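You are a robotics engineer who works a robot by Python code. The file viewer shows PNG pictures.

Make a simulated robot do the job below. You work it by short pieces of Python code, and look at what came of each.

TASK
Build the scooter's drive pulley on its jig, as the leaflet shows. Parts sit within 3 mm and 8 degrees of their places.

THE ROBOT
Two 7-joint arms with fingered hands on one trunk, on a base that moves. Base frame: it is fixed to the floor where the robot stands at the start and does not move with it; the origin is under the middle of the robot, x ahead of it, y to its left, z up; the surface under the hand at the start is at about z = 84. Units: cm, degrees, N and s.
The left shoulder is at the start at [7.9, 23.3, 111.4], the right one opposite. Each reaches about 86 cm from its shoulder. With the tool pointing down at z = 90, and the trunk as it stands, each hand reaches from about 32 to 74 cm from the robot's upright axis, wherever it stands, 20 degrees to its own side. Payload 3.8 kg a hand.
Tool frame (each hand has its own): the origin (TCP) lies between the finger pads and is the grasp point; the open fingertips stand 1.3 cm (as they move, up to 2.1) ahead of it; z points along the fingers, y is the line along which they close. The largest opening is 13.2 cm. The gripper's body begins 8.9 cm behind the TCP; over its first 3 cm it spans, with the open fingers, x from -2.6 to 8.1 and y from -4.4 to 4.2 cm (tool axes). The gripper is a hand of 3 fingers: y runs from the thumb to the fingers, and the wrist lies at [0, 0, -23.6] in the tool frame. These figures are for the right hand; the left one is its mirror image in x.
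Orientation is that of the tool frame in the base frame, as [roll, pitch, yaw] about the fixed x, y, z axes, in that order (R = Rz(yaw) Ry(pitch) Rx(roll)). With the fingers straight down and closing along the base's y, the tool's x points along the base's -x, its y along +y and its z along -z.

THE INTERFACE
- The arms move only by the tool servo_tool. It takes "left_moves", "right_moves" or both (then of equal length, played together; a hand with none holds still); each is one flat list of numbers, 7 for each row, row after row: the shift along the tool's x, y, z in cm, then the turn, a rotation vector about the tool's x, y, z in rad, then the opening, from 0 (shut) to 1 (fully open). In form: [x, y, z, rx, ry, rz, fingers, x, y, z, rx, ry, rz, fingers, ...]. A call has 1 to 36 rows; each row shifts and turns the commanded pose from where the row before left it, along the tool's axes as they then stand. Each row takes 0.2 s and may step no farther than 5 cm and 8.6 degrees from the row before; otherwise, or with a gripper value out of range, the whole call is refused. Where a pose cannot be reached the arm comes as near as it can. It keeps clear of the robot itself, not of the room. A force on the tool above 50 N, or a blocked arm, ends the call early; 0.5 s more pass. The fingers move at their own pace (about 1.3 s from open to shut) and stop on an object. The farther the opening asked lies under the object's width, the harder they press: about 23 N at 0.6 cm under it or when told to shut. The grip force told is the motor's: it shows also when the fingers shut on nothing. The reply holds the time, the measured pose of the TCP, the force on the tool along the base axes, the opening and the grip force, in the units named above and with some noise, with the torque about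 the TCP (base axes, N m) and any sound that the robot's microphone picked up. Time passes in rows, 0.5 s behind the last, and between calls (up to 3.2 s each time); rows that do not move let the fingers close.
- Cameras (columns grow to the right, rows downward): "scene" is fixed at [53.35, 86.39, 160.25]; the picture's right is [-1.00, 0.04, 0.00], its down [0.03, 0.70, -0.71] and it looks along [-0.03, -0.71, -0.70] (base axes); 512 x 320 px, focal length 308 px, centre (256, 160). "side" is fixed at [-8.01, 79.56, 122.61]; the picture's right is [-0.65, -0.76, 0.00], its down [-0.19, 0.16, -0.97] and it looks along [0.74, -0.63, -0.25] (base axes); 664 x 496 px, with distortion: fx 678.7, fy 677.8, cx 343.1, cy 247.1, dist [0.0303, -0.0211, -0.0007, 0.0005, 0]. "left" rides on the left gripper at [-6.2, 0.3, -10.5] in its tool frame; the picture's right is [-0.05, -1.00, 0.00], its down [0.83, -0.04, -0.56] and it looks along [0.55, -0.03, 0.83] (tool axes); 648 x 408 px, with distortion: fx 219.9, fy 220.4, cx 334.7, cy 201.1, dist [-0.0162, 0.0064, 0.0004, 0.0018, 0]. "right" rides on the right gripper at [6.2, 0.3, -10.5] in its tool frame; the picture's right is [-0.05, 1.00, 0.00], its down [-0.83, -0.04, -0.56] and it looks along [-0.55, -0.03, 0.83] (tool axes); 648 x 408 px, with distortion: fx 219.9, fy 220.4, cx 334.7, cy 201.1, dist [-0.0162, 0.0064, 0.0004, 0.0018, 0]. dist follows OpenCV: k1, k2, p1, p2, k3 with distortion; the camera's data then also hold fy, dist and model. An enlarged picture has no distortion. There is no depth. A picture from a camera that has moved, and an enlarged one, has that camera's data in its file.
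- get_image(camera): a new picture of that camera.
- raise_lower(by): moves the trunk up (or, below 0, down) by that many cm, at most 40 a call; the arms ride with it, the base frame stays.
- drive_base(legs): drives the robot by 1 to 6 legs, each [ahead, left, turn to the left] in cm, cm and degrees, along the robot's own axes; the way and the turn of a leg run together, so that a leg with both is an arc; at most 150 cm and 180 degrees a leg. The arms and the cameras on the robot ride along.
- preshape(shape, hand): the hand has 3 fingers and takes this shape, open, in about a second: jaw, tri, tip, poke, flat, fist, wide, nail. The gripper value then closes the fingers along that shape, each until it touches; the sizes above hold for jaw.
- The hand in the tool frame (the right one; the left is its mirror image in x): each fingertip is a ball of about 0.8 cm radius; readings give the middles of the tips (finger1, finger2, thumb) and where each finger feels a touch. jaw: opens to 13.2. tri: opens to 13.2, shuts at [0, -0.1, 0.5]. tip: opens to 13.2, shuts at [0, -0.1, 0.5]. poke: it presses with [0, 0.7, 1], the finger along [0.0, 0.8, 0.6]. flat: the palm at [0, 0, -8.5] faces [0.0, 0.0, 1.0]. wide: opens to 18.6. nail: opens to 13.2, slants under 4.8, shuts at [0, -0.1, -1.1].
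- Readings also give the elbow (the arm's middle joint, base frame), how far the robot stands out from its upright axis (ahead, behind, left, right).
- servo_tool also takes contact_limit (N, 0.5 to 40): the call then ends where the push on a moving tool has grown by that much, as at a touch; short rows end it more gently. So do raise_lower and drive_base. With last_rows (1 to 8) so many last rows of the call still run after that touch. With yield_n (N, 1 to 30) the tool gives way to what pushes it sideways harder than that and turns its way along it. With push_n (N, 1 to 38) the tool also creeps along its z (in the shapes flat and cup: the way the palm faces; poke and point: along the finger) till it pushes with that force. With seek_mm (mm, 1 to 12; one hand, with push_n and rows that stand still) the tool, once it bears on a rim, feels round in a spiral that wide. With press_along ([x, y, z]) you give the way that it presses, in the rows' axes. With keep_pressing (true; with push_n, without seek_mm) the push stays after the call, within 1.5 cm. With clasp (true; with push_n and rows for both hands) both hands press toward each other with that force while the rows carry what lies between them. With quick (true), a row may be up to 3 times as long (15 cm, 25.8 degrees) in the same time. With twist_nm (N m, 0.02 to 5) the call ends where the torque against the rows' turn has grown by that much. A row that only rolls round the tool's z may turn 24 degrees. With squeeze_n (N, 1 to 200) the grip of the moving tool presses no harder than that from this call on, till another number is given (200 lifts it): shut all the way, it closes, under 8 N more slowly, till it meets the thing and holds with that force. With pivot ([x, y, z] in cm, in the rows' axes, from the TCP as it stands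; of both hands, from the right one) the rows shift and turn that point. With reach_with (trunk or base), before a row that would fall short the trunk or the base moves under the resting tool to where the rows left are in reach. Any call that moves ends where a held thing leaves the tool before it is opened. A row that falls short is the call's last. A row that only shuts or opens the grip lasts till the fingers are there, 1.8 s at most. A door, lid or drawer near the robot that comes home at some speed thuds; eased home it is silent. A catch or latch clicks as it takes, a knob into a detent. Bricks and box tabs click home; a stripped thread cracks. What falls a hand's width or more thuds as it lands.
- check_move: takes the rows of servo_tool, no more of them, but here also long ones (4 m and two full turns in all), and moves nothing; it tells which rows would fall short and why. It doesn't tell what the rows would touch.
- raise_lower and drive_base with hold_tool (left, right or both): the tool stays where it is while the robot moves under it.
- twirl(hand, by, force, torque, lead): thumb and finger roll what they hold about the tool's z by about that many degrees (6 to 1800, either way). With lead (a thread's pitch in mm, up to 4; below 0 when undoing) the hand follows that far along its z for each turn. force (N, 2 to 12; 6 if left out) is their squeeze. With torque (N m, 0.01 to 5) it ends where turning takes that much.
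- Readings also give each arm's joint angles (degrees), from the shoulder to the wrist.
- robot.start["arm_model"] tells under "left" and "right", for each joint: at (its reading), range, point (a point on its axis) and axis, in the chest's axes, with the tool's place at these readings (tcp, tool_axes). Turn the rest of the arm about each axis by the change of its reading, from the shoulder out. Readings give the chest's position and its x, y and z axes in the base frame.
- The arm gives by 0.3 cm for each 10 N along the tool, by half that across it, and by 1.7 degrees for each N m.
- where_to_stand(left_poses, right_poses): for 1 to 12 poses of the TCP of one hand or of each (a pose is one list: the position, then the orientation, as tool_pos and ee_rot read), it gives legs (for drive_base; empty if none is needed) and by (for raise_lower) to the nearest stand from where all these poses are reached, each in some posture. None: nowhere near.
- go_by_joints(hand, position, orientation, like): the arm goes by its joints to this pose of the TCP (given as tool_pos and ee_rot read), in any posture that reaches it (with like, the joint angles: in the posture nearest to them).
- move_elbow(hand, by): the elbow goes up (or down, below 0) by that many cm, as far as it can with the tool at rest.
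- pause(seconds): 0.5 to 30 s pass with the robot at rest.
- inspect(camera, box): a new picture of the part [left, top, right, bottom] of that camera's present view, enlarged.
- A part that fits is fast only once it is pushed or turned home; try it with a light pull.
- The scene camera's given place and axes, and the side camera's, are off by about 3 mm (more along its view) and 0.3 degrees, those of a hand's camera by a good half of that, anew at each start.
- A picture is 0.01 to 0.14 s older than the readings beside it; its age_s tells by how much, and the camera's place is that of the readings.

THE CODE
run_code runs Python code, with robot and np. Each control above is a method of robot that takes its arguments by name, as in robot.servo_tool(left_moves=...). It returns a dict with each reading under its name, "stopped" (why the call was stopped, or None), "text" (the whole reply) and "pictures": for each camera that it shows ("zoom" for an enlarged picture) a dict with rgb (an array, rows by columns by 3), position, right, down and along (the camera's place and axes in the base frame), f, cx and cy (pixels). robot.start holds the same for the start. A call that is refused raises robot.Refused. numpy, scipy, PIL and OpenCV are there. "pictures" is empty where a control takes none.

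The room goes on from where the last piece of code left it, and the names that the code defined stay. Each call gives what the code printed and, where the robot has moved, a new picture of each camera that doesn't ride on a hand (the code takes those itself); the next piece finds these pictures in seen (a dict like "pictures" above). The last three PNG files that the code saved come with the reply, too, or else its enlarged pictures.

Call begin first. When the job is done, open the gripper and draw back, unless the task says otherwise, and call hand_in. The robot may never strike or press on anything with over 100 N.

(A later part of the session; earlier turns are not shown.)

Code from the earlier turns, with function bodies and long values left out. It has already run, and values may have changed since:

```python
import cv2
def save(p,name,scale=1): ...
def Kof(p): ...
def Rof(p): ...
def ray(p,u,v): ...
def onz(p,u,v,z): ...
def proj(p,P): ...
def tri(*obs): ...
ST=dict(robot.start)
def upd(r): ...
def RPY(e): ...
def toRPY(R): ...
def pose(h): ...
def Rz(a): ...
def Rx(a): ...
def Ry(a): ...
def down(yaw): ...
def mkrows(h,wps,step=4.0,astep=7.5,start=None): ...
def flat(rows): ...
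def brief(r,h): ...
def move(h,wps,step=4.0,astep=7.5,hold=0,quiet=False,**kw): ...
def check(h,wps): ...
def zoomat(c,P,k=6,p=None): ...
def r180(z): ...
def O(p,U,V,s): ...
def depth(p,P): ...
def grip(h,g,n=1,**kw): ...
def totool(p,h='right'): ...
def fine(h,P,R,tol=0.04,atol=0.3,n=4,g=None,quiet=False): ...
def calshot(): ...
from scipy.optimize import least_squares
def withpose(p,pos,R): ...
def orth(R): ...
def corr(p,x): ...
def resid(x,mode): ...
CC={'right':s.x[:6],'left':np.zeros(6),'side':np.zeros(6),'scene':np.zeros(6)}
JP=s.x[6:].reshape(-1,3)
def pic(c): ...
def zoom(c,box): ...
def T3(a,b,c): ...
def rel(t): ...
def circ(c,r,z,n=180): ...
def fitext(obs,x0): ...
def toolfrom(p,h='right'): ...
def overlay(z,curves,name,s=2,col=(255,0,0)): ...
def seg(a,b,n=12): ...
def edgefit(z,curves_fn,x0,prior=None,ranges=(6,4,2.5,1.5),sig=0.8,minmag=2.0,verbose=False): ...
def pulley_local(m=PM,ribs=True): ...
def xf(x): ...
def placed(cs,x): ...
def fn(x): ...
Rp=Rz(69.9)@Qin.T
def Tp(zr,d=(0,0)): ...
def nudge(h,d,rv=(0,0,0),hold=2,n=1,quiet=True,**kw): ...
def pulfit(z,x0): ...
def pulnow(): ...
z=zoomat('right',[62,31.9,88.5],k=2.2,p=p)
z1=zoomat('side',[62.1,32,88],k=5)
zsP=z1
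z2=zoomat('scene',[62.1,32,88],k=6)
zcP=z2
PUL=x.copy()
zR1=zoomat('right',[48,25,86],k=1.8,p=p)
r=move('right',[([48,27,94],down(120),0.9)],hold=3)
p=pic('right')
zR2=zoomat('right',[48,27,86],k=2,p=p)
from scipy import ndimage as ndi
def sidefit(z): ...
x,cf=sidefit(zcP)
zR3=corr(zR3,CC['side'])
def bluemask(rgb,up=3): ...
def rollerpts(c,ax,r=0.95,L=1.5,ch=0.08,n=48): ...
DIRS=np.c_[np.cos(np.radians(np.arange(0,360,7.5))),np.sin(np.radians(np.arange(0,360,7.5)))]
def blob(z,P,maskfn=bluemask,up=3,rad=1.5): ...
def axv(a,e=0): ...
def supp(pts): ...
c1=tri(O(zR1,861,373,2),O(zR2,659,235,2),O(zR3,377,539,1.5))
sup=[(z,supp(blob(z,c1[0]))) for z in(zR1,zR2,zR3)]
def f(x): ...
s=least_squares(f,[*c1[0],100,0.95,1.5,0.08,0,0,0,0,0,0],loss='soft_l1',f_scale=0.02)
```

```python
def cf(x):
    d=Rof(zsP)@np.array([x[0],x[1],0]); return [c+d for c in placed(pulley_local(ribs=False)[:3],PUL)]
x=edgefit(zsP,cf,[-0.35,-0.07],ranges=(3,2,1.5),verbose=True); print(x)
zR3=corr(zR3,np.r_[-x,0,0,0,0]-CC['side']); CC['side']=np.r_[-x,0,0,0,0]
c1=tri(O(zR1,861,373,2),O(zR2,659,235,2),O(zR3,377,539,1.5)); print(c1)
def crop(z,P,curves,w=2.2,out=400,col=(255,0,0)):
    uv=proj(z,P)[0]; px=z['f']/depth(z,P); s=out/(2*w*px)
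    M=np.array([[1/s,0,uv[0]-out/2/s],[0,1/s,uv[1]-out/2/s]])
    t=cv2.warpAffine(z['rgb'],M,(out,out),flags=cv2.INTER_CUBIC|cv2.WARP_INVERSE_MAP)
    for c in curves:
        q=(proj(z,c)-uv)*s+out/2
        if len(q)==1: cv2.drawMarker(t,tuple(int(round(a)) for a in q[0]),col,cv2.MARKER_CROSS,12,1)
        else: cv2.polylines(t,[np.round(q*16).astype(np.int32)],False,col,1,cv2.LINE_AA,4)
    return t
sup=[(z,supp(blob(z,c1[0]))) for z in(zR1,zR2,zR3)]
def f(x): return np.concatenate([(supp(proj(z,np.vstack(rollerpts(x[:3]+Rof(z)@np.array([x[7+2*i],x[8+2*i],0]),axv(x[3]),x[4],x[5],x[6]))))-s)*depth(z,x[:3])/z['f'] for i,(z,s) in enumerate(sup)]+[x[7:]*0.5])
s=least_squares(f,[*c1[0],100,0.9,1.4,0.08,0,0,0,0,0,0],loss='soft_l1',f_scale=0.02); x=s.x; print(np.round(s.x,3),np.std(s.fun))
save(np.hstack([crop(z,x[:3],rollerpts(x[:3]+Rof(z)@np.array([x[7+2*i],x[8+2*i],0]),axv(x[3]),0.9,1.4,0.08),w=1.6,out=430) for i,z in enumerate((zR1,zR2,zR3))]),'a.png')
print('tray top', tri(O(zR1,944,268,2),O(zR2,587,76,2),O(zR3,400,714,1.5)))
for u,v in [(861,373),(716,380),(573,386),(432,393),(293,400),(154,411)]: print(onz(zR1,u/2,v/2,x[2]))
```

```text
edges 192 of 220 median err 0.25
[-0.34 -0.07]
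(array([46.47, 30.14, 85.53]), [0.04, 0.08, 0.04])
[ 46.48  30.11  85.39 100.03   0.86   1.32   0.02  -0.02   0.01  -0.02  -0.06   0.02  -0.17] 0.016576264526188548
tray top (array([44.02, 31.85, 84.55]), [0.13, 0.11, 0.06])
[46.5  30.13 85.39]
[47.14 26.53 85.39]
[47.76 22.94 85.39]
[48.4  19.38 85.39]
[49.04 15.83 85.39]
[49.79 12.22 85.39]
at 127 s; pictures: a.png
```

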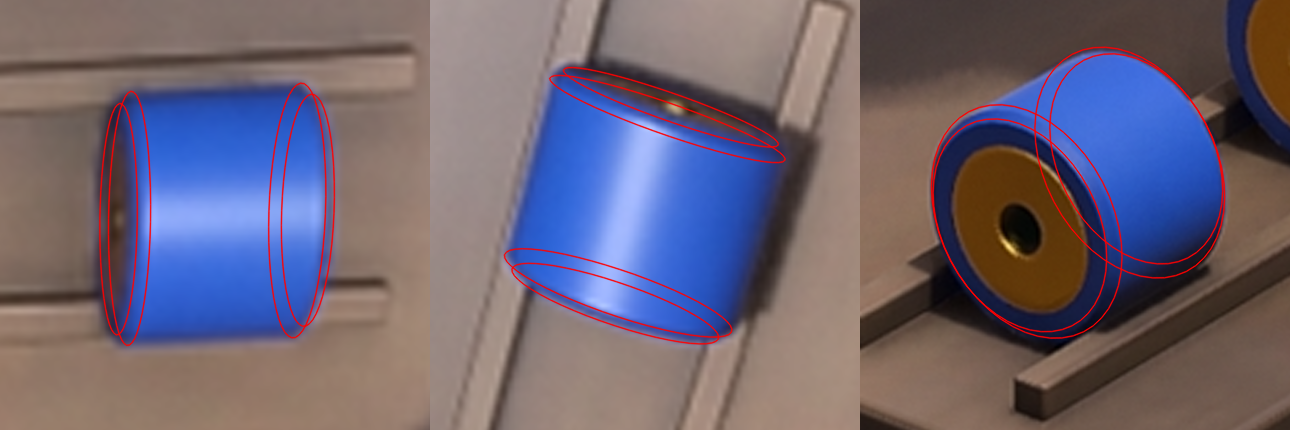

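```python
r=move('right',[([51,30,95],down(146),0.14),([51,30,91],down(146),0.14)],hold=8,squeeze_n=5)
print(r['right_fingertips'])
p=pic('right'); tp,tR=toolfrom(p); print(tp,toRPY(tR))
z=zoomat('side',tp+[0,0,1],k=6)
def tipsph(tp,tR,z,tips=None):
    out=[]
    for t in (tips or ST['right_fingertips']):
        c=tp+tR@np.array(t); w=c-z['position']; w/=np.linalg.norm(w); u=np.cross(w,z['down']);u/=np.linalg.norm(u); v=np.cross(w,u); a=np.linspace(0,2*np.pi,40)[:,None]
        out.append(c+0.8*(np.cos(a)*u+np.sin(a)*v))
    return out
grid=[seg(tp+tR@np.array([1.9,y,-5]),tp+tR@np.array([1.9,y,2]),2) for y in range(-5,7)]+[seg(tp+tR@np.array([1.9,-5,zz]),tp+tR@np.array([1.9,6,zz]),2) for zz in range(-5,3)]
_=overlay(z,tipsph(tp,tR,z)+grid,'a.png',2)
zh=zoomat('right',tp,k=3,p=p); _=overlay(zh,tipsph(tp,tR,zh),'b.png',1.5)
```

```text
t=129.9 right pos [50.91 29.78 90.97] rot [-179.9    0.3  145.8] F [1.  0.8 0. ] w 1.71 grip 0.2 | stopped: None
   >> right joints allow a turn about the tool's z of: [130.0, -210.0]
[[1.15, 1.75, 0.62], [-1.21, 1.67, 0.46], [0.01, -1.83, 0.38]]
[51.1  29.81 90.95] [-179.97    0.01  145.83]
at 130 s; pictures: scene, side, a.png, b.png
```

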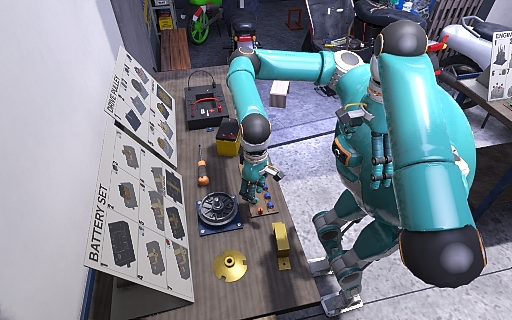

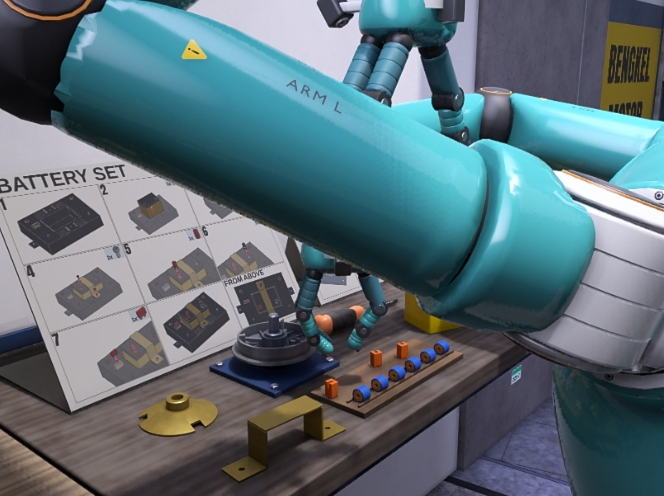

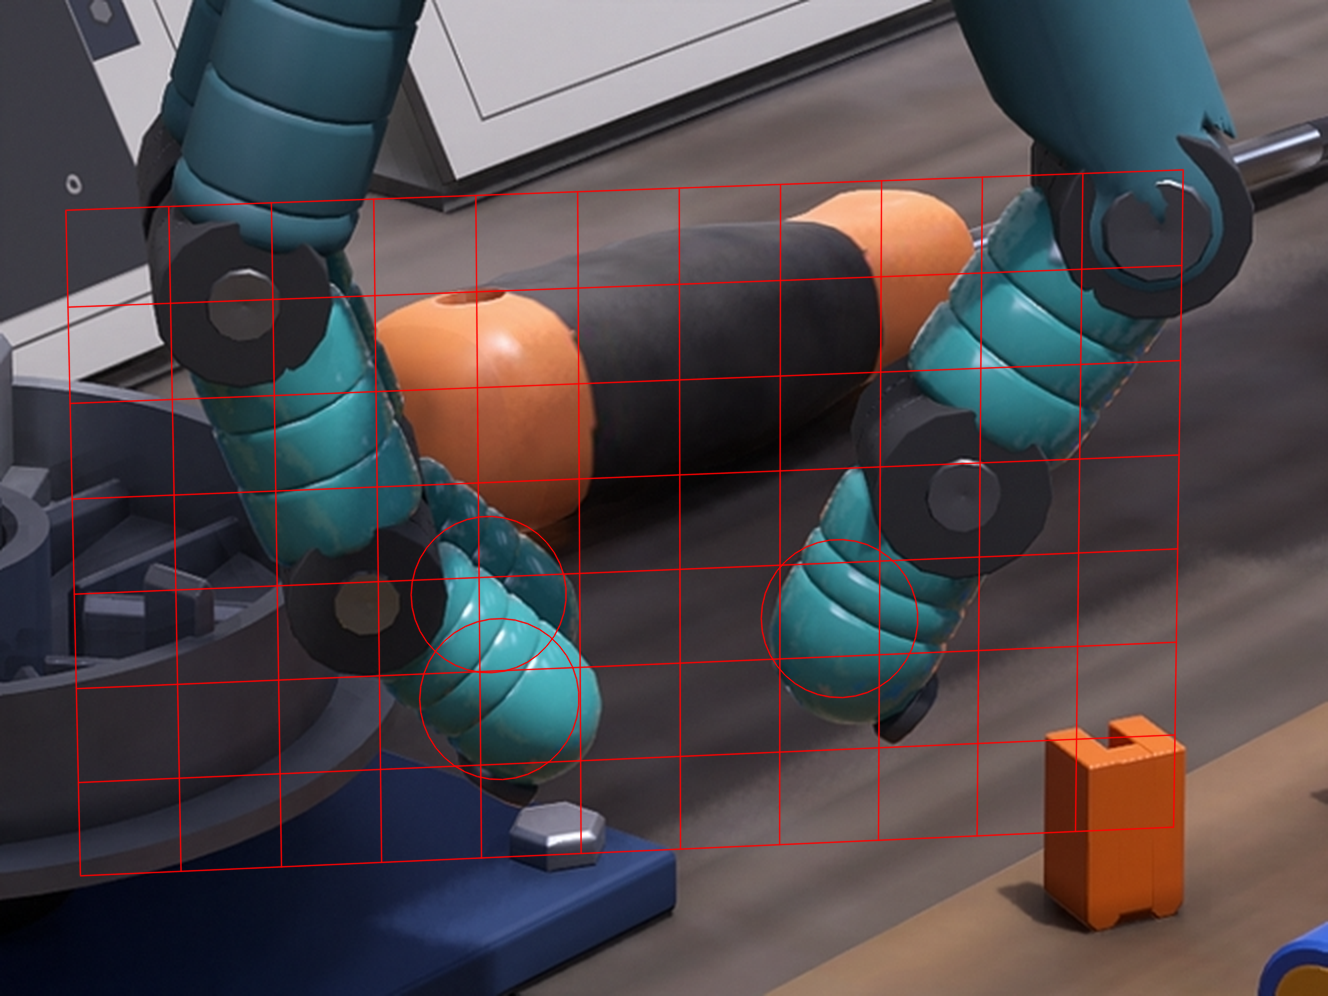

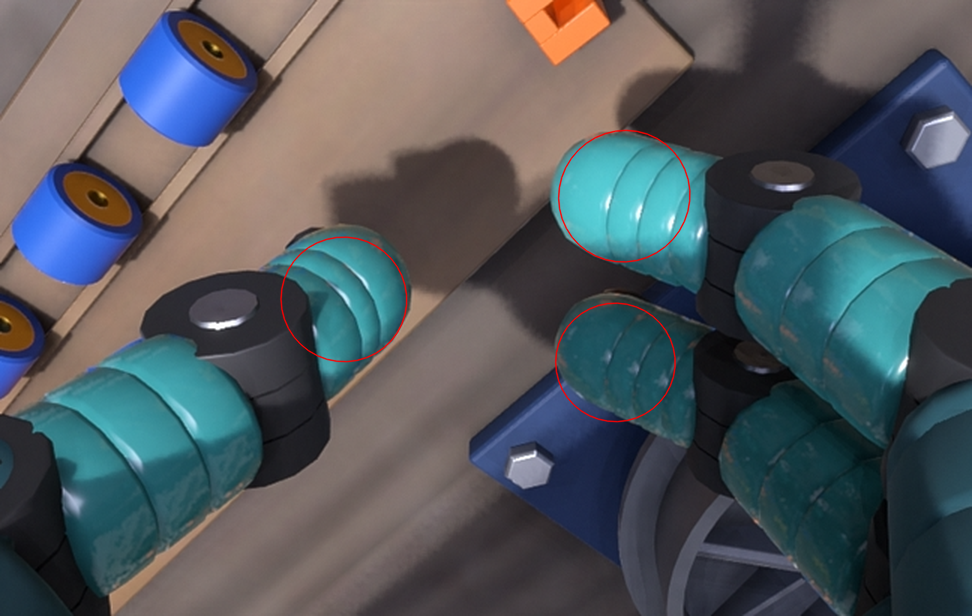

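```python
RR,RL=0.9,1.4
def rollerfit(z,c0,ang0,zfix=None,free_el=False,er=0.02,el0=0):
    b=blob(z,c0); 
    if b is None: return None
    s=supp(b); px=z['f']/depth(z,c0)
    def f(x):
        e=(supp(proj(z,np.vstack(rollerpts(x[:3],axv(x[3],x[4]),RR-er,RL-2*er))))-s)/px
        return np.r_[e,(x[2]-(zfix if zfix is not None else c0[2]))*(10 if zfix is not None else 0.02),(x[4]-el0)*(0.002 if free_el else 1)]
    o=least_squares(f,[*c0,ang0,el0],loss='cauchy',f_scale=0.02); return o.x,float(np.median(np.abs(o.fun[:-2])))
ROL=[np.array([46.49,30.12,85.45])+i*3.6*axv(-80.03) for i in range(6)]
R190=down(190)
def look(P,k=4):
    p=pic('right'); z=zoomat('right',P,k=k,p=p); return z,*toolfrom(z)
r=move('right',[(ROL[0]+[0,0,5],R190,0.14),(ROL[0]+[0,0,3.0],R190,0.14)],hold=3)
z,tp,tR=look(ROL[0]); x,e=rollerfit(z,ROL[0],100,zfix=85.45); print(x,e,tp,toRPY(tR),ST['right_fingertips'])
_=overlay(z,rollerpts(x[:3],axv(x[3]),RR,RL),'a.png',1.5)
```

```text
t=132.0 right pos [46.7  30.29 88.39] rot [ 179.9    0.  -169.9] F [-0.1  0.  -0.8] w 1.75 grip 0.0 | stopped: None
   >> right joints allow a turn about the tool's z of: [160.0, -180.0]
[ 46.45  30.16  85.45 100.36   0.  ] 0.013259204804265751 [46.57 30.28 88.43] [ 179.85   -0.17 -169.88] [[1.13, 1.67, 0.46], [-1.21, 1.67, 0.46], [0.01, -1.83, 0.38]]
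at 132 s; pictures: scene, side, a.png
```

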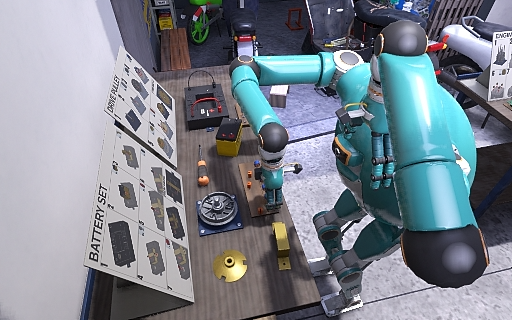

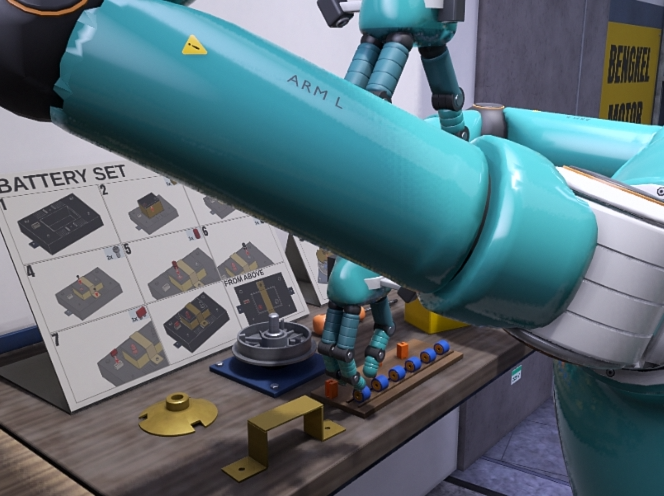

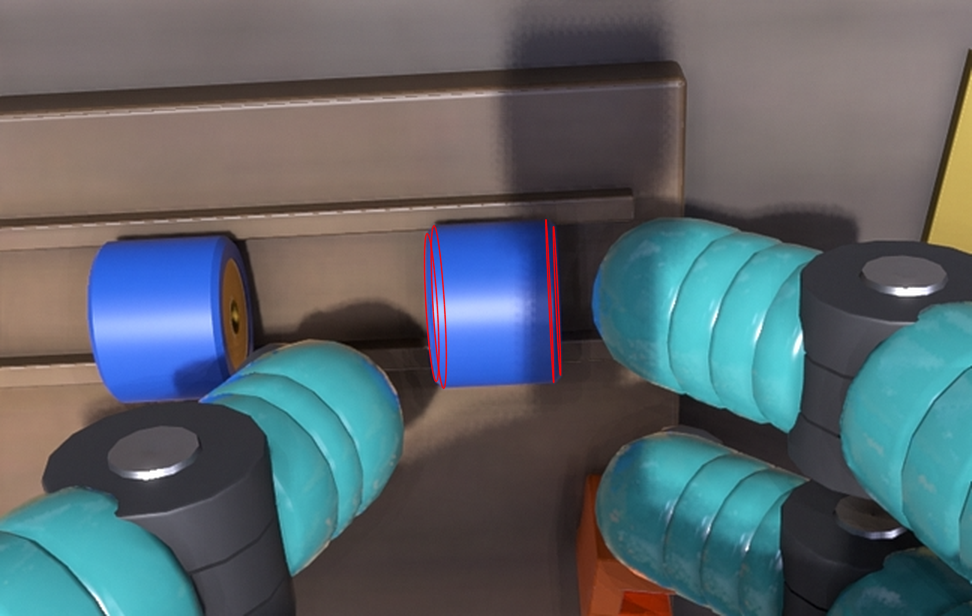

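```python
tgt=x[:3]+[0,0,0.88]+0.06*tR[:,1]
r=nudge('right',np.r_[(tgt-tp)[:2],-0.3],n=1,hold=2)
z,tp,tR=look(ROL[0]); x,e=rollerfit(z,ROL[0],100,zfix=85.45); print('roller in tool',tR.T@(x[:3]-tp))
tgt=x[:3]+[0,0,0.88]+0.06*tR[:,1]
r=nudge('right',tgt-tp,n=5,hold=2,contact_limit=3,quiet=False)
z,tp,tR=look(ROL[0]); x,e=rollerfit(z,ROL[0],100,zfix=85.45); print('roller in tool',tR.T@(x[:3]-tp),x,e, r.get('right_touch'))
_=overlay(z,rollerpts(x[:3],axv(x[3]),RR,RL),'a.png',1.5)
z1=zoomat('side',ROL[0]+[0,0,1],k=6); save(z1,'b.png',1.5)
```

```text
roller in tool [-0.03  0.    2.7 ]
t=134.3 right pos [46.48 30.2  86.4 ] rot [ 179.9    0.1 -170. ] F [-0.2 -1.   1.1] w 1.75 grip 0.1 | stopped: None
   >> right joints allow a turn about the tool's z of: [160.0, -180.0]
roller in tool [-0.15 -0.09  0.96] [46.55 30.18 85.45 99.59  0.  ] 0.011834291544368495 [None, [-1.16, 1.65, 1.23], None]
at 134 s; pictures: scene, side, a.png, b.png
```

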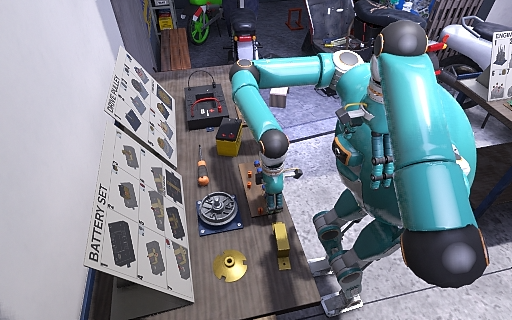

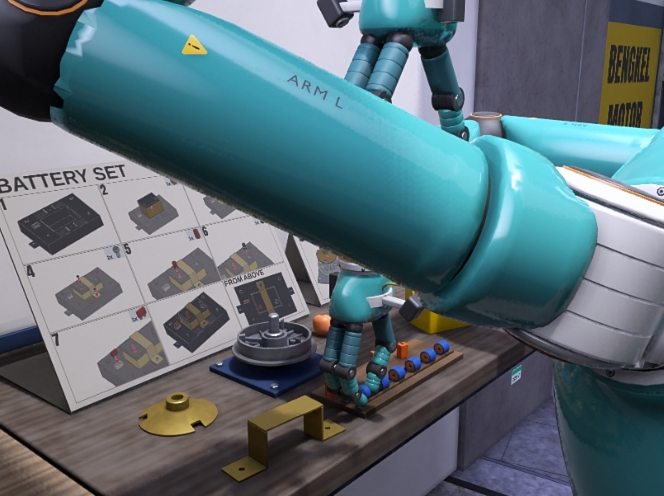

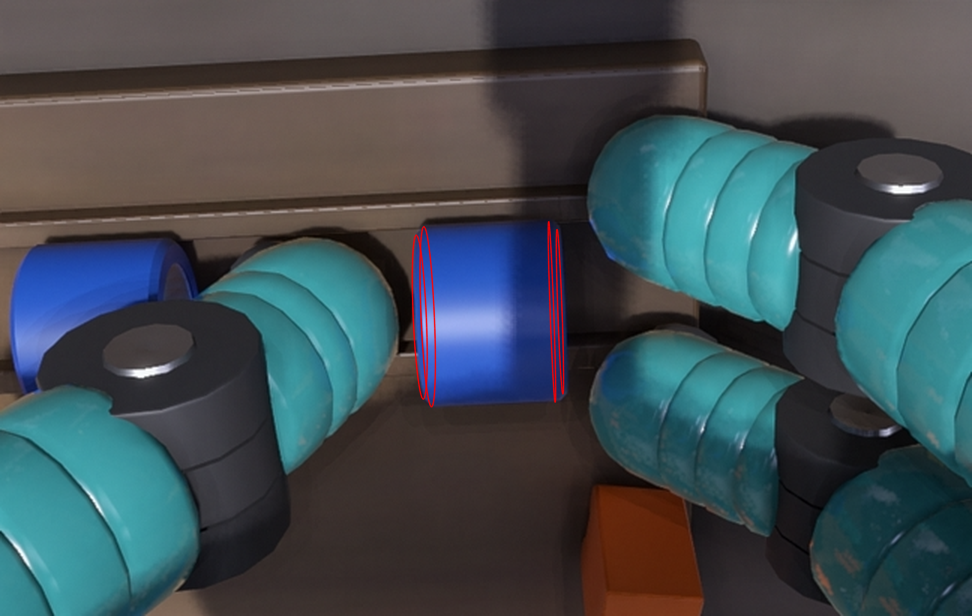

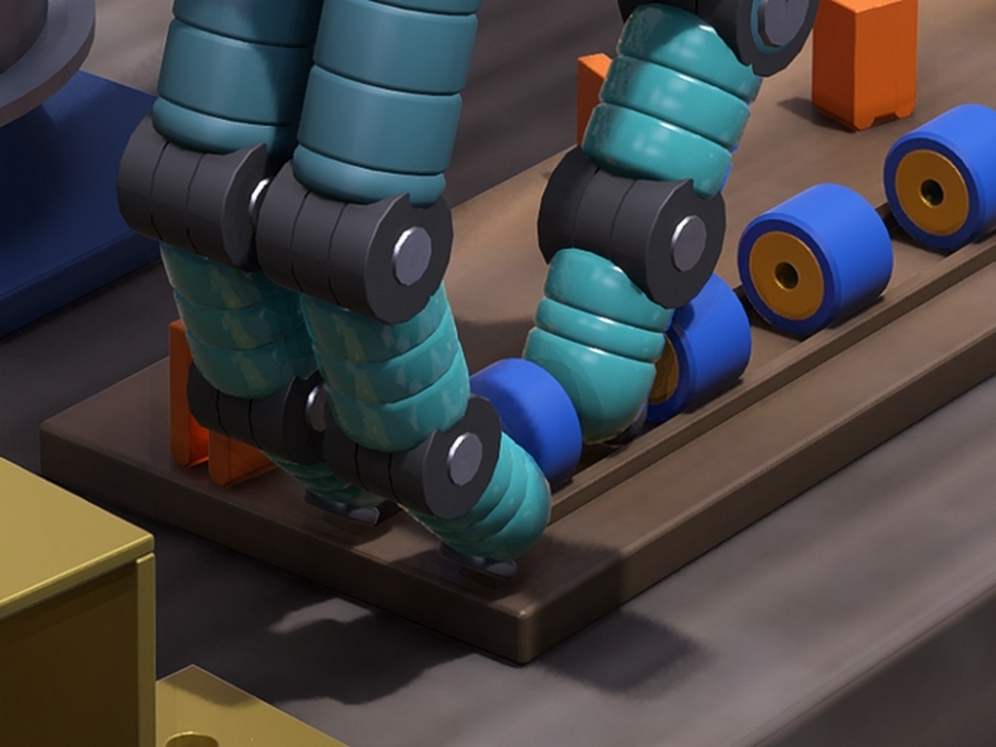

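```python
r=nudge('right',-0.12*tR[:,0]+[0,0,0.1],n=1,hold=2,quiet=False)
z,tp,tR=look(ROL[0]); x,e=rollerfit(z,ROL[0],100,zfix=85.45); print('roller in tool',tR.T@(x[:3]-tp),x,e, r.get('right_touch'))
r=grip('right',0,n=4,squeeze_n=5)
z,tp,tR=look(ROL[0]); x,e=rollerfit(z,ROL[0],100,zfix=85.45); print('roller in tool',tR.T@(x[:3]-tp),x,e)
_=overlay(z,rollerpts(x[:3],axv(x[3]),RR,RL),'a.png',1.5)
z1=zoomat('side',ROL[0]+[0,0,1],k=6); save(z1,'b.png',1.5)
```

```text
t=135.0 right pos [46.4  30.25 86.48] rot [ 179.9    0.  -170. ] F [-0.9  0.5  0. ] w 1.75 grip 0.0 | stopped: None
   >> right joints allow a turn about the tool's z of: [160.0, -180.0]
roller in tool [-0.15 -0.07  1.05] [46.64 30.15 85.45 99.93  0.  ] 0.011612497623842862 None
t=136.6 right pos [46.51 30.32 86.42] rot [ 179.7    0.  -169.9] F [-0.9  3.8  0.3] w 0.89 grip 5.6 | stopped: None
   >> right joints allow a turn about the tool's z of: [160.0, -180.0]
{'right_fingertips': [[1.23, 1.44, 0.66], [-1.22, 1.49, 0.64], [-0.02, -1.08, 0.42]], 'right_touch': [[0.81, 1.26, 1.2], [-0.91, 1.26, 1.04], [-0.06, -0.4, 0.32]]}
roller in tool [-0.16  0.23  1.  ] [46.61 30.55 85.45 98.15 -0.  ] 0.017814849409470476
at 137 s; pictures: scene, side, a.png, b.png
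```

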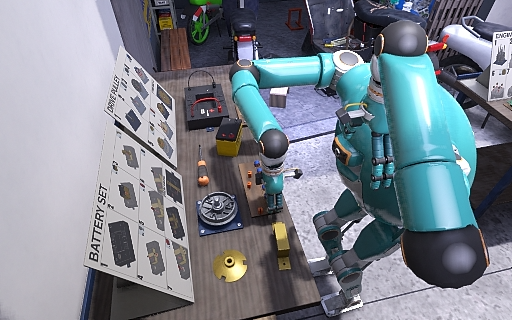

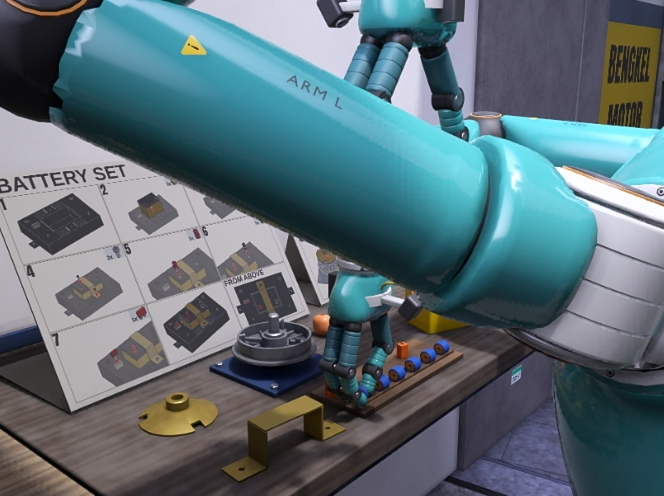

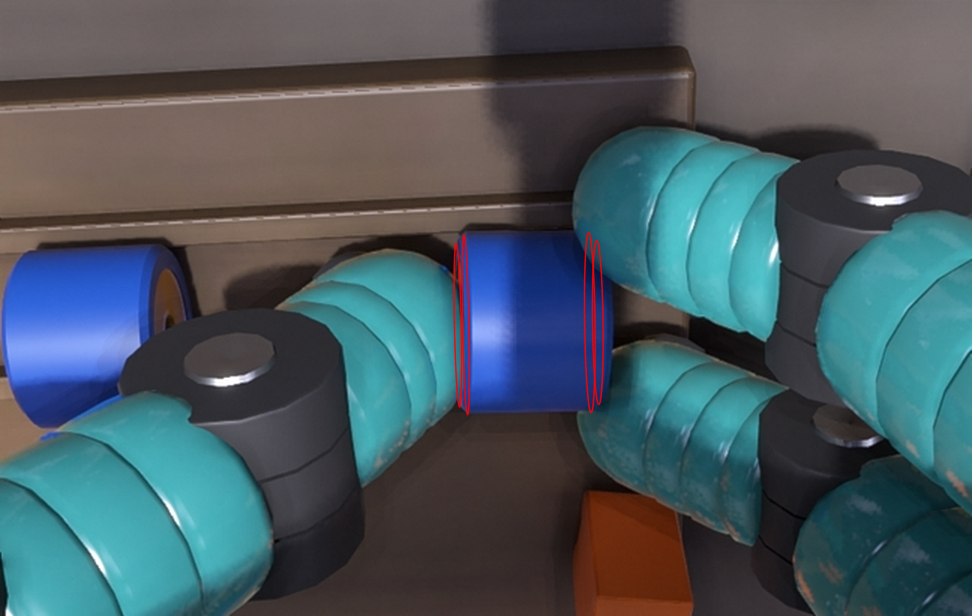

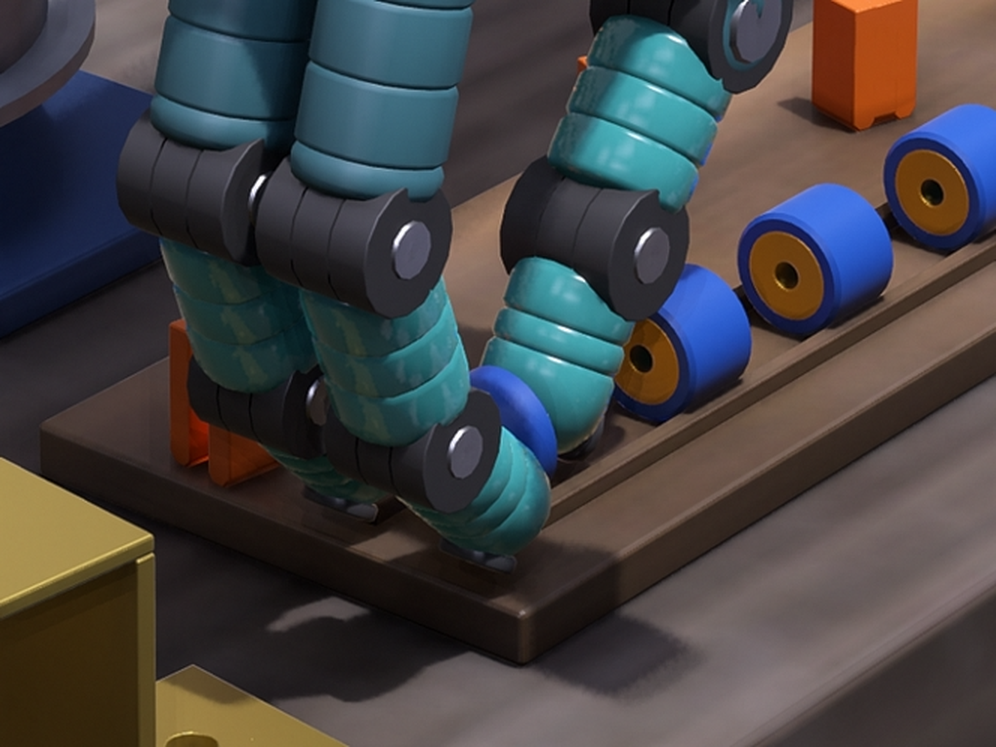

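```python
r=nudge('right',[0,0,0.5],n=3,hold=3,quiet=False); print(r['right_fingertips'],r.get('right_touch'))
z,tp,tR=look(ROL[0]); x,e=rollerfit(z,x[:3]+[0,0,0.4],100,free_el=True); print('roller in tool',tR.T@(x[:3]-tp),x,e)
_=overlay(z,rollerpts(x[:3],axv(x[3],x[4]),RR,RL),'a.png',1.5)
z1=zoomat('side',ROL[0]+[0,0,1],k=6); save(z1,'b.png',1.5)
```

```text
t=138.1 right pos [46.56 30.2  86.97] rot [ 179.9    0.  -170.1] F [0.5 0.5 0. ] w 0.86 grip 3.8 | stopped: None
   >> right joints allow a turn about the tool's z of: [160.0, -180.0]
[[1.19, 1.45, 0.46], [-1.14, 1.41, 0.6], [-0.02, -1.18, 0.39]] [[0.71, 0.85, 0.63], [-1.04, 0.87, 0.66], [-0.09, -0.47, 0.45]]
roller in tool [-0.06  0.12  0.81] [46.48 30.33 86.1  95.57  1.04] 0.008524707225065434
at 138 s; pictures: scene, side, a.png, b.png
```

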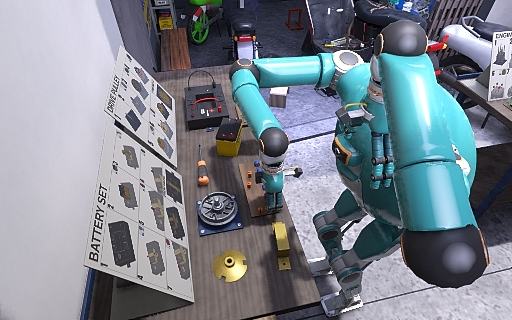

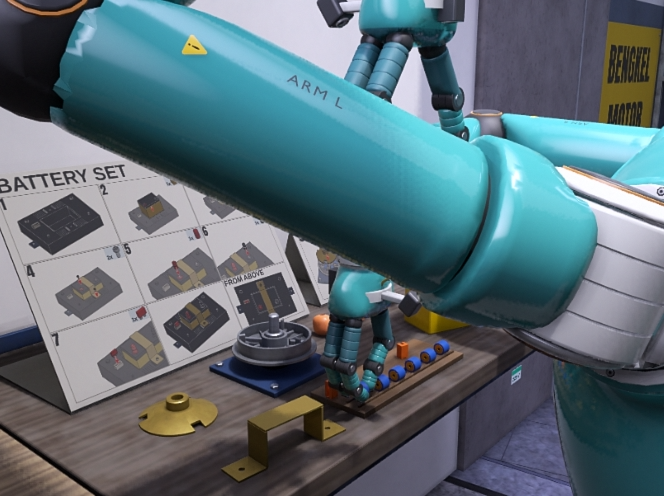

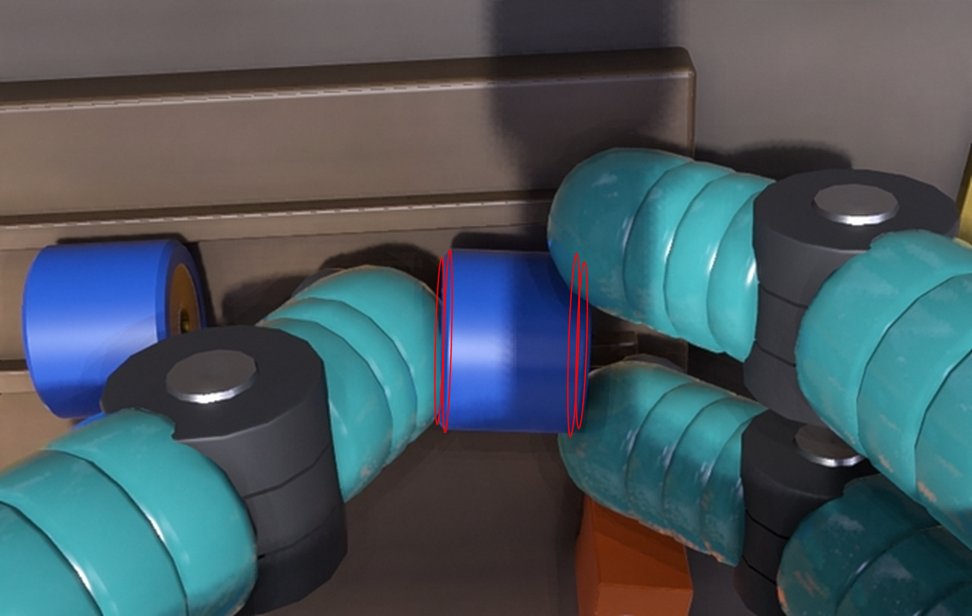

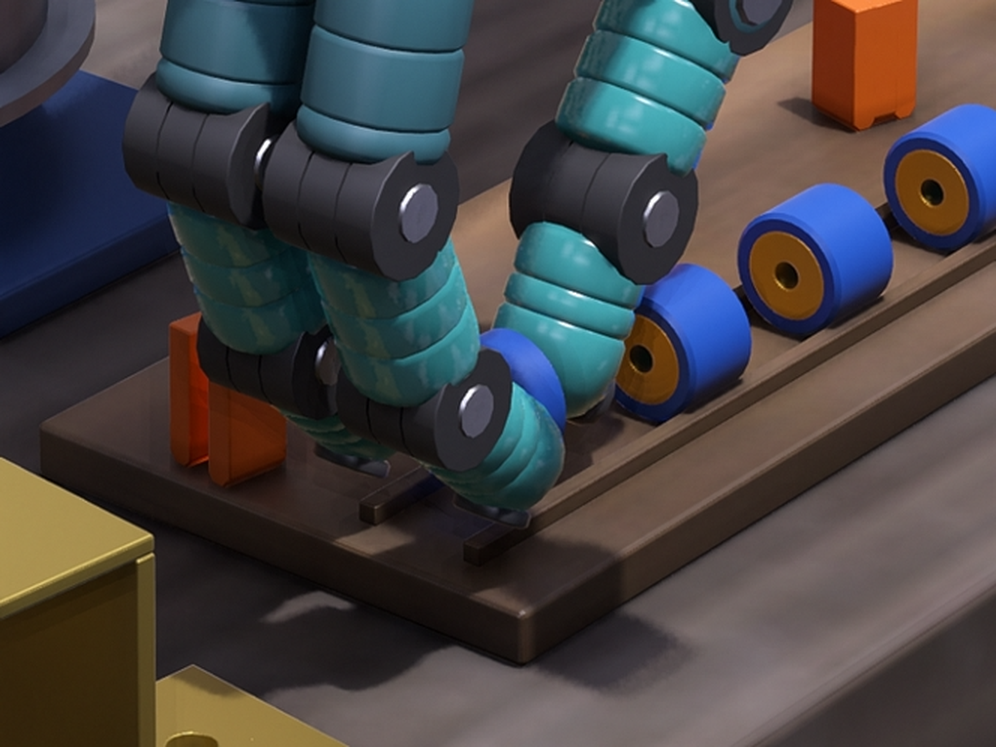

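```python
r=nudge('right',[0,0,3],n=4,hold=0)
r=move('right',[([50,29,92],down(146),0)],step=2,astep=5,hold=3); print(r['right_fingertips'],r.get('right_touch'))
def rollerfit2(zs,c0,ang0,el0=0,er=0.02,zprior=None):
    S=[(z,supp(blob(z,c0)),z['f']/depth(z,c0)) for z in zs]
    def f(x):
        o=[]
        for i,(z,s,px) in enumerate(S):
            d=Rof(z)@np.array([x[3+2*i],x[4+2*i],0]) if i>0 else 0
            e=(supp(proj(z,np.vstack(rollerpts(x[:3]+d,axv(x[3],x[4]),RR-er,RL-2*er))))-s)/px
            o.append(np.where(e>0,e*0.6,e))
        return np.r_[np.concatenate(o),x[5:]*0.3,(x[2]-c0[2])*0.02]
    o=least_squares(f,[*c0,ang0,el0]+[0,0]*(len(zs)-1),loss='cauchy',f_scale=0.015); return o.x
z,tp,tR=look(pose('right')[0]-[0,0,0.9],k=5); c0=tp+tR@np.array([-0.06,0.12,0.85])
z1=zoomat('side',c0,k=6)
x=rollerfit2([z,z1],c0,toRPY(tR)[2]-94); print(x,'in tool',tR.T@(x[:3]-tp),tR.T@axv(x[3],x[4]),toRPY(tR))
save(np.hstack([crop(z,x[:3],rollerpts(x[:3],axv(x[3],x[4]),RR,RL),w=2,out=640),crop(z1,x[:3],rollerpts(x[:3]+Rof(z1)@np.r_[x[5:7],0],axv(x[3],x[4]),RR,RL),w=2,out=640)]),'a.png')
```

```text
t=141.8 right pos [50.08 28.81 91.92] rot [179.9   0.  146.4] F [-0.8  0.2 -0.2] w 0.96 grip 3.8 | stopped: None
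   >> right joints allow a turn about the tool's z of: [130.0, -210.0]
[[1.19, 1.45, 0.46], [-1.14, 1.41, 0.6], [-0.02, -1.18, 0.39]] [[0.71, 0.82, 0.64], [-1.01, 0.74, 0.68], [-0.08, -0.56, 0.4]]
[50.22 29.06 91.32 52.79  0.78  0.1   0.12] in tool [-0.04  0.15  0.77] [-0.06  1.   -0.01] [179.85  -0.19 146.52]
at 142 s; pictures: scene, side, a.png
```

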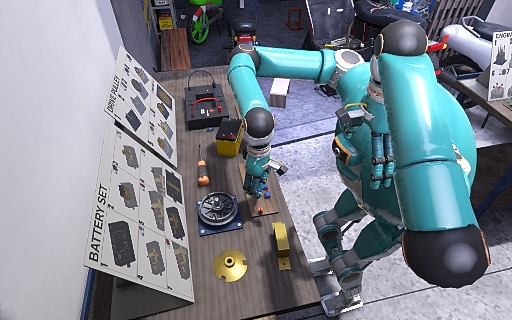

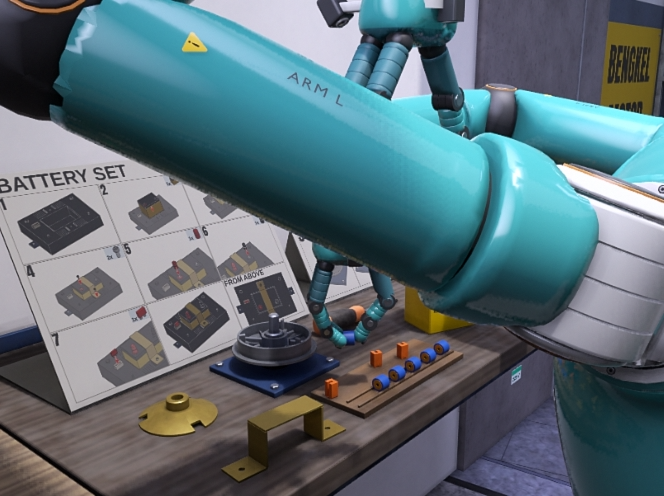

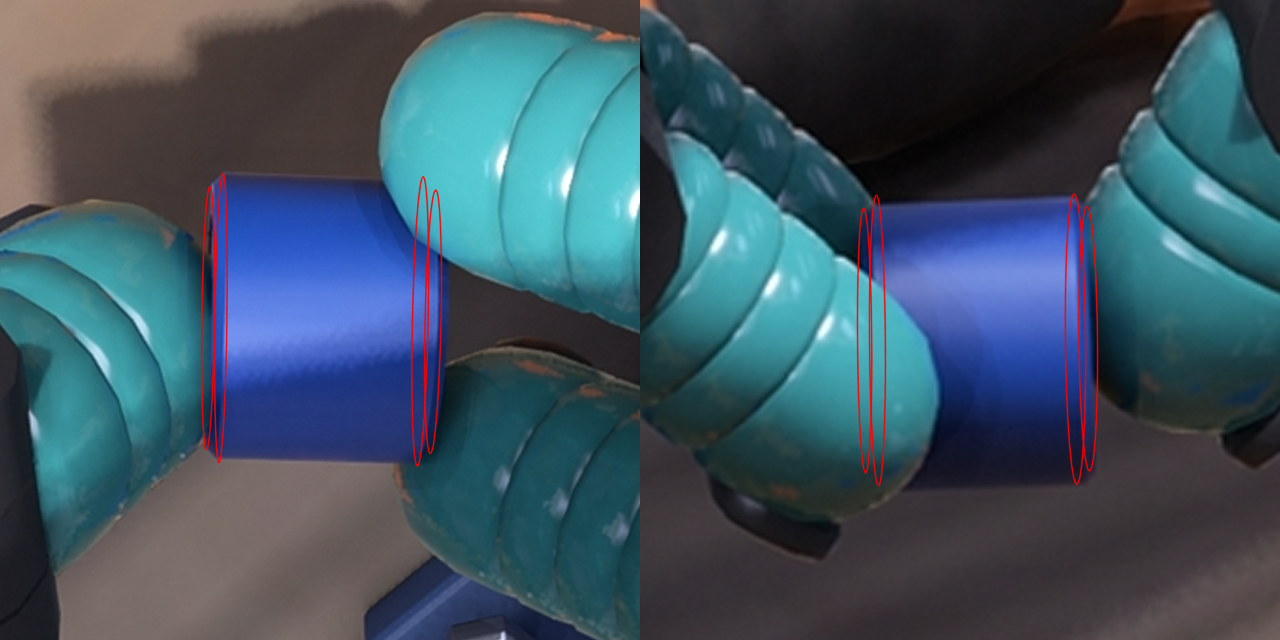

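```python
rin=np.array([-0.04,0.17,0.82]); daz=-3.7
PC=np.array([61.97,31.86,88.84]); PY=70.2
def pulfit2(z,x0=None):
    x0=np.r_[PC,0,0,PY] if x0 is None else x0
    pr=lambda x: np.array([(x[2]-x0[2])*10,(x[3])*5,(x[4])*5,(x[5]-x0[5])*0.5])
    best=None
    x=edgefit(z,lambda x:placed(pulley_local(),x),x0,prior=pr,ranges=(5,4,3,2,1.5))
    return x
def state(ch,name='a.png',k=2.2):
    p=pic('right'); tp,tR=toolfrom(p)
    z=zoomat('right',(PC+tp)/2,k=k,p=p); xp=pulfit2(z)
    c0=tp+tR@rin; zr=zoomat('right',c0,k=5,p=p); az0=toRPY(tR)[2]-90+daz
    x,e=rollerfit(zr,c0,az0,zfix=c0[2])
    ca=ch+(xp[5]-PY); d=x[:3]-xp[:3]
    out=dict(rho=d@axv(ca),tan=d@axv(ca+90),h=d[2],ang=(x[3]-ca)%180-90,ca=ca)
    print({k:round(float(v),2) for k,v in out.items()},'pulley',xp,'tool',tp, ST.get('right_touch'))
    if name: overlay(z,placed(pulley_local(),xp)+rollerpts(x[:3],axv(x[3]),RR,RL),name)
    return out
ch=40.2; Rr=down(220.2-daz)
T=PC+3.45*axv(ch)+[0,0,2.2]-Rr@rin
r=move('right',[([54,31,96],down(190),0),([T[0],T[1],96],Rr,0)],step=2,astep=6)
r=move('right',[(T,Rr,0)],step=1.5,hold=3)
o=state(ch)
```

```text
t=145.1 right pos [64.58 34.02 96.09] rot [ 179.9   -0.2 -136.5] F [ 0.3 -0.4 -0.4] w 0.96 grip 3.1 | stopped: None
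   >> right joints allow a turn about the tool's z of: [240.0, -100.0]
t=146.3 right pos [64.81 33.93 91.86] rot [ 179.9   -0.2 -136.1] F [-0.3  0.4  0.2] w 0.96 grip 3.2 | stopped: None
   >> right joints allow a turn about the tool's z of: [240.0, -100.0]
{'rho': 3.54, 'tan': -0.09, 'h': 2.21, 'ang': -0.62, 'ca': 40.11} pulley [61.9  31.99 88.88 -0.53  0.09 70.11] tool [64.71 34.05 91.91] [[0.76, 0.92, 0.49], [-1.03, 0.81, 0.64], [-0.09, -0.5, 0.47]]
at 146 s; pictures: scene, side, a.png
```

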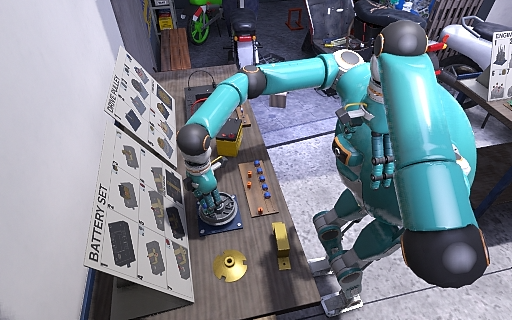

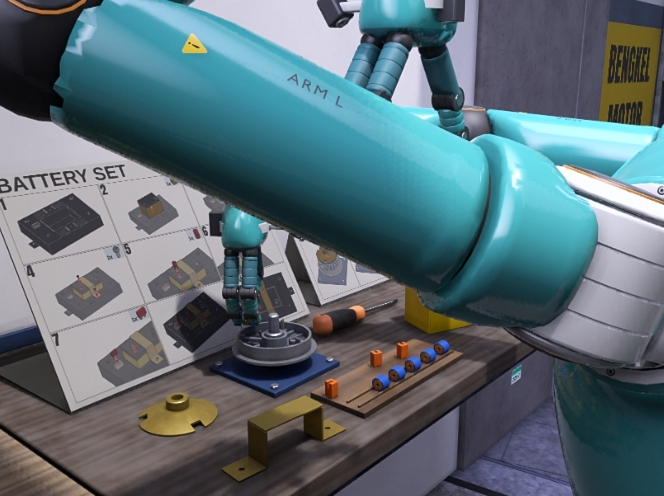

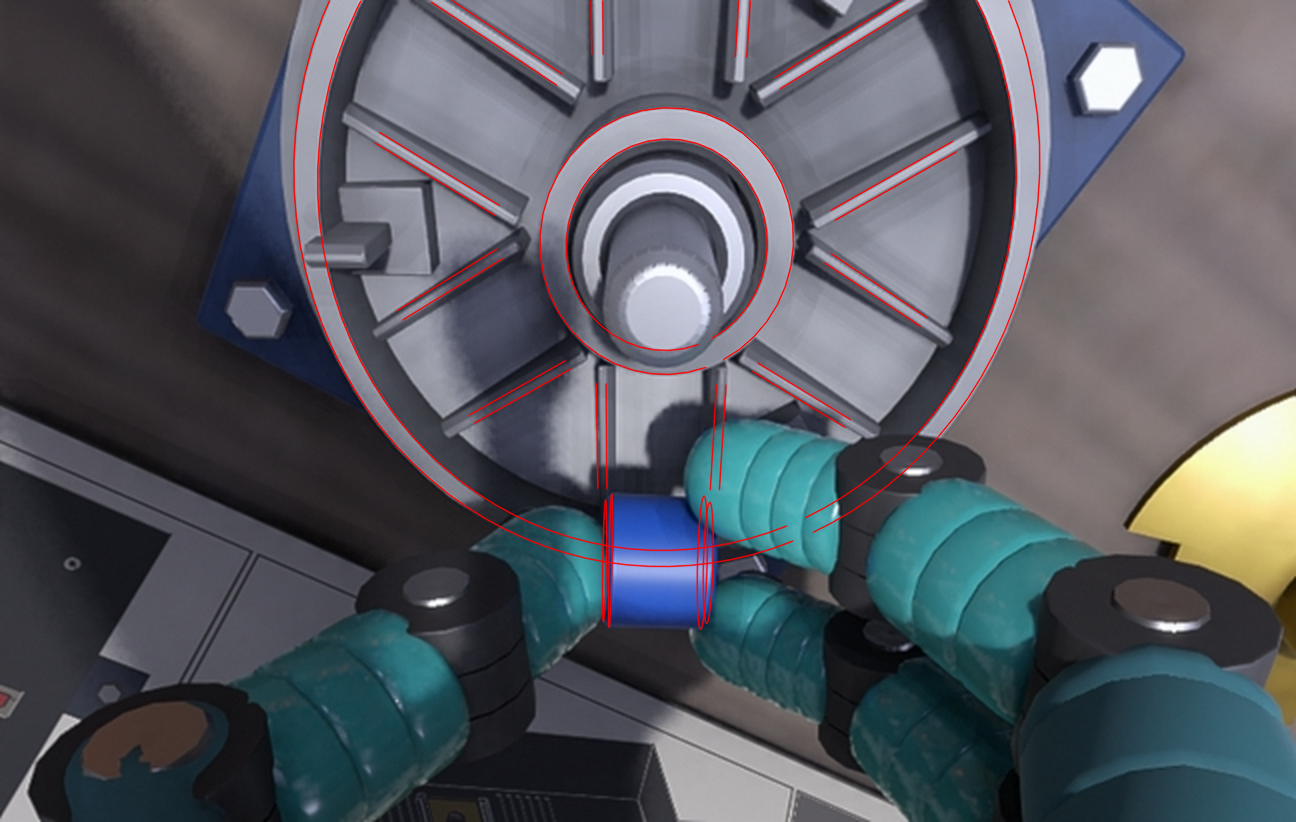

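```python
def servo_roller(ch,o,rho=3.45,h=1.0,tb=-0.02,n=4,**kw):
    for i in range(n):
        d=(rho-o['rho'])*axv(o['ca'])+(tb-o['tan'])*axv(o['ca']+90)+np.array([0,0,h-o['h']])
        if abs(o['tan']-tb)<0.035 and abs(o['rho']-rho)<0.12 and abs(o['h']-h)<0.12 and abs(o['ang'])<2: break
        r=nudge('right',d,rv=(0,0,-o['ang'] if abs(o['ang'])>1.2 else 0),n=max(1,int(np.linalg.norm(d)/0.35)),hold=2,contact_limit=3)
        o=state(ch)
        if r['stopped']: break
    return o
o=servo_roller(ch,o)
print(ST['right_mean force'])
z1=zoomat('side',PC+2*axv(ch),k=6); save(z1,'b.png',1.5)
```

```text
{'rho': 3.49, 'tan': 0.01, 'h': 0.9, 'ang': 0.15, 'ca': 40.16} pulley [61.97 31.88 88.85 -0.08 -0.1  70.16] tool [64.69 33.96 90.57] [[0.67, 1.01, 0.72], [-1.03, 0.77, 0.57], [-0.2, -0.48, 0.39]]
[-0.23, -0.01, -0.13]
at 148 s; pictures: scene, side, a.png, b.png
```

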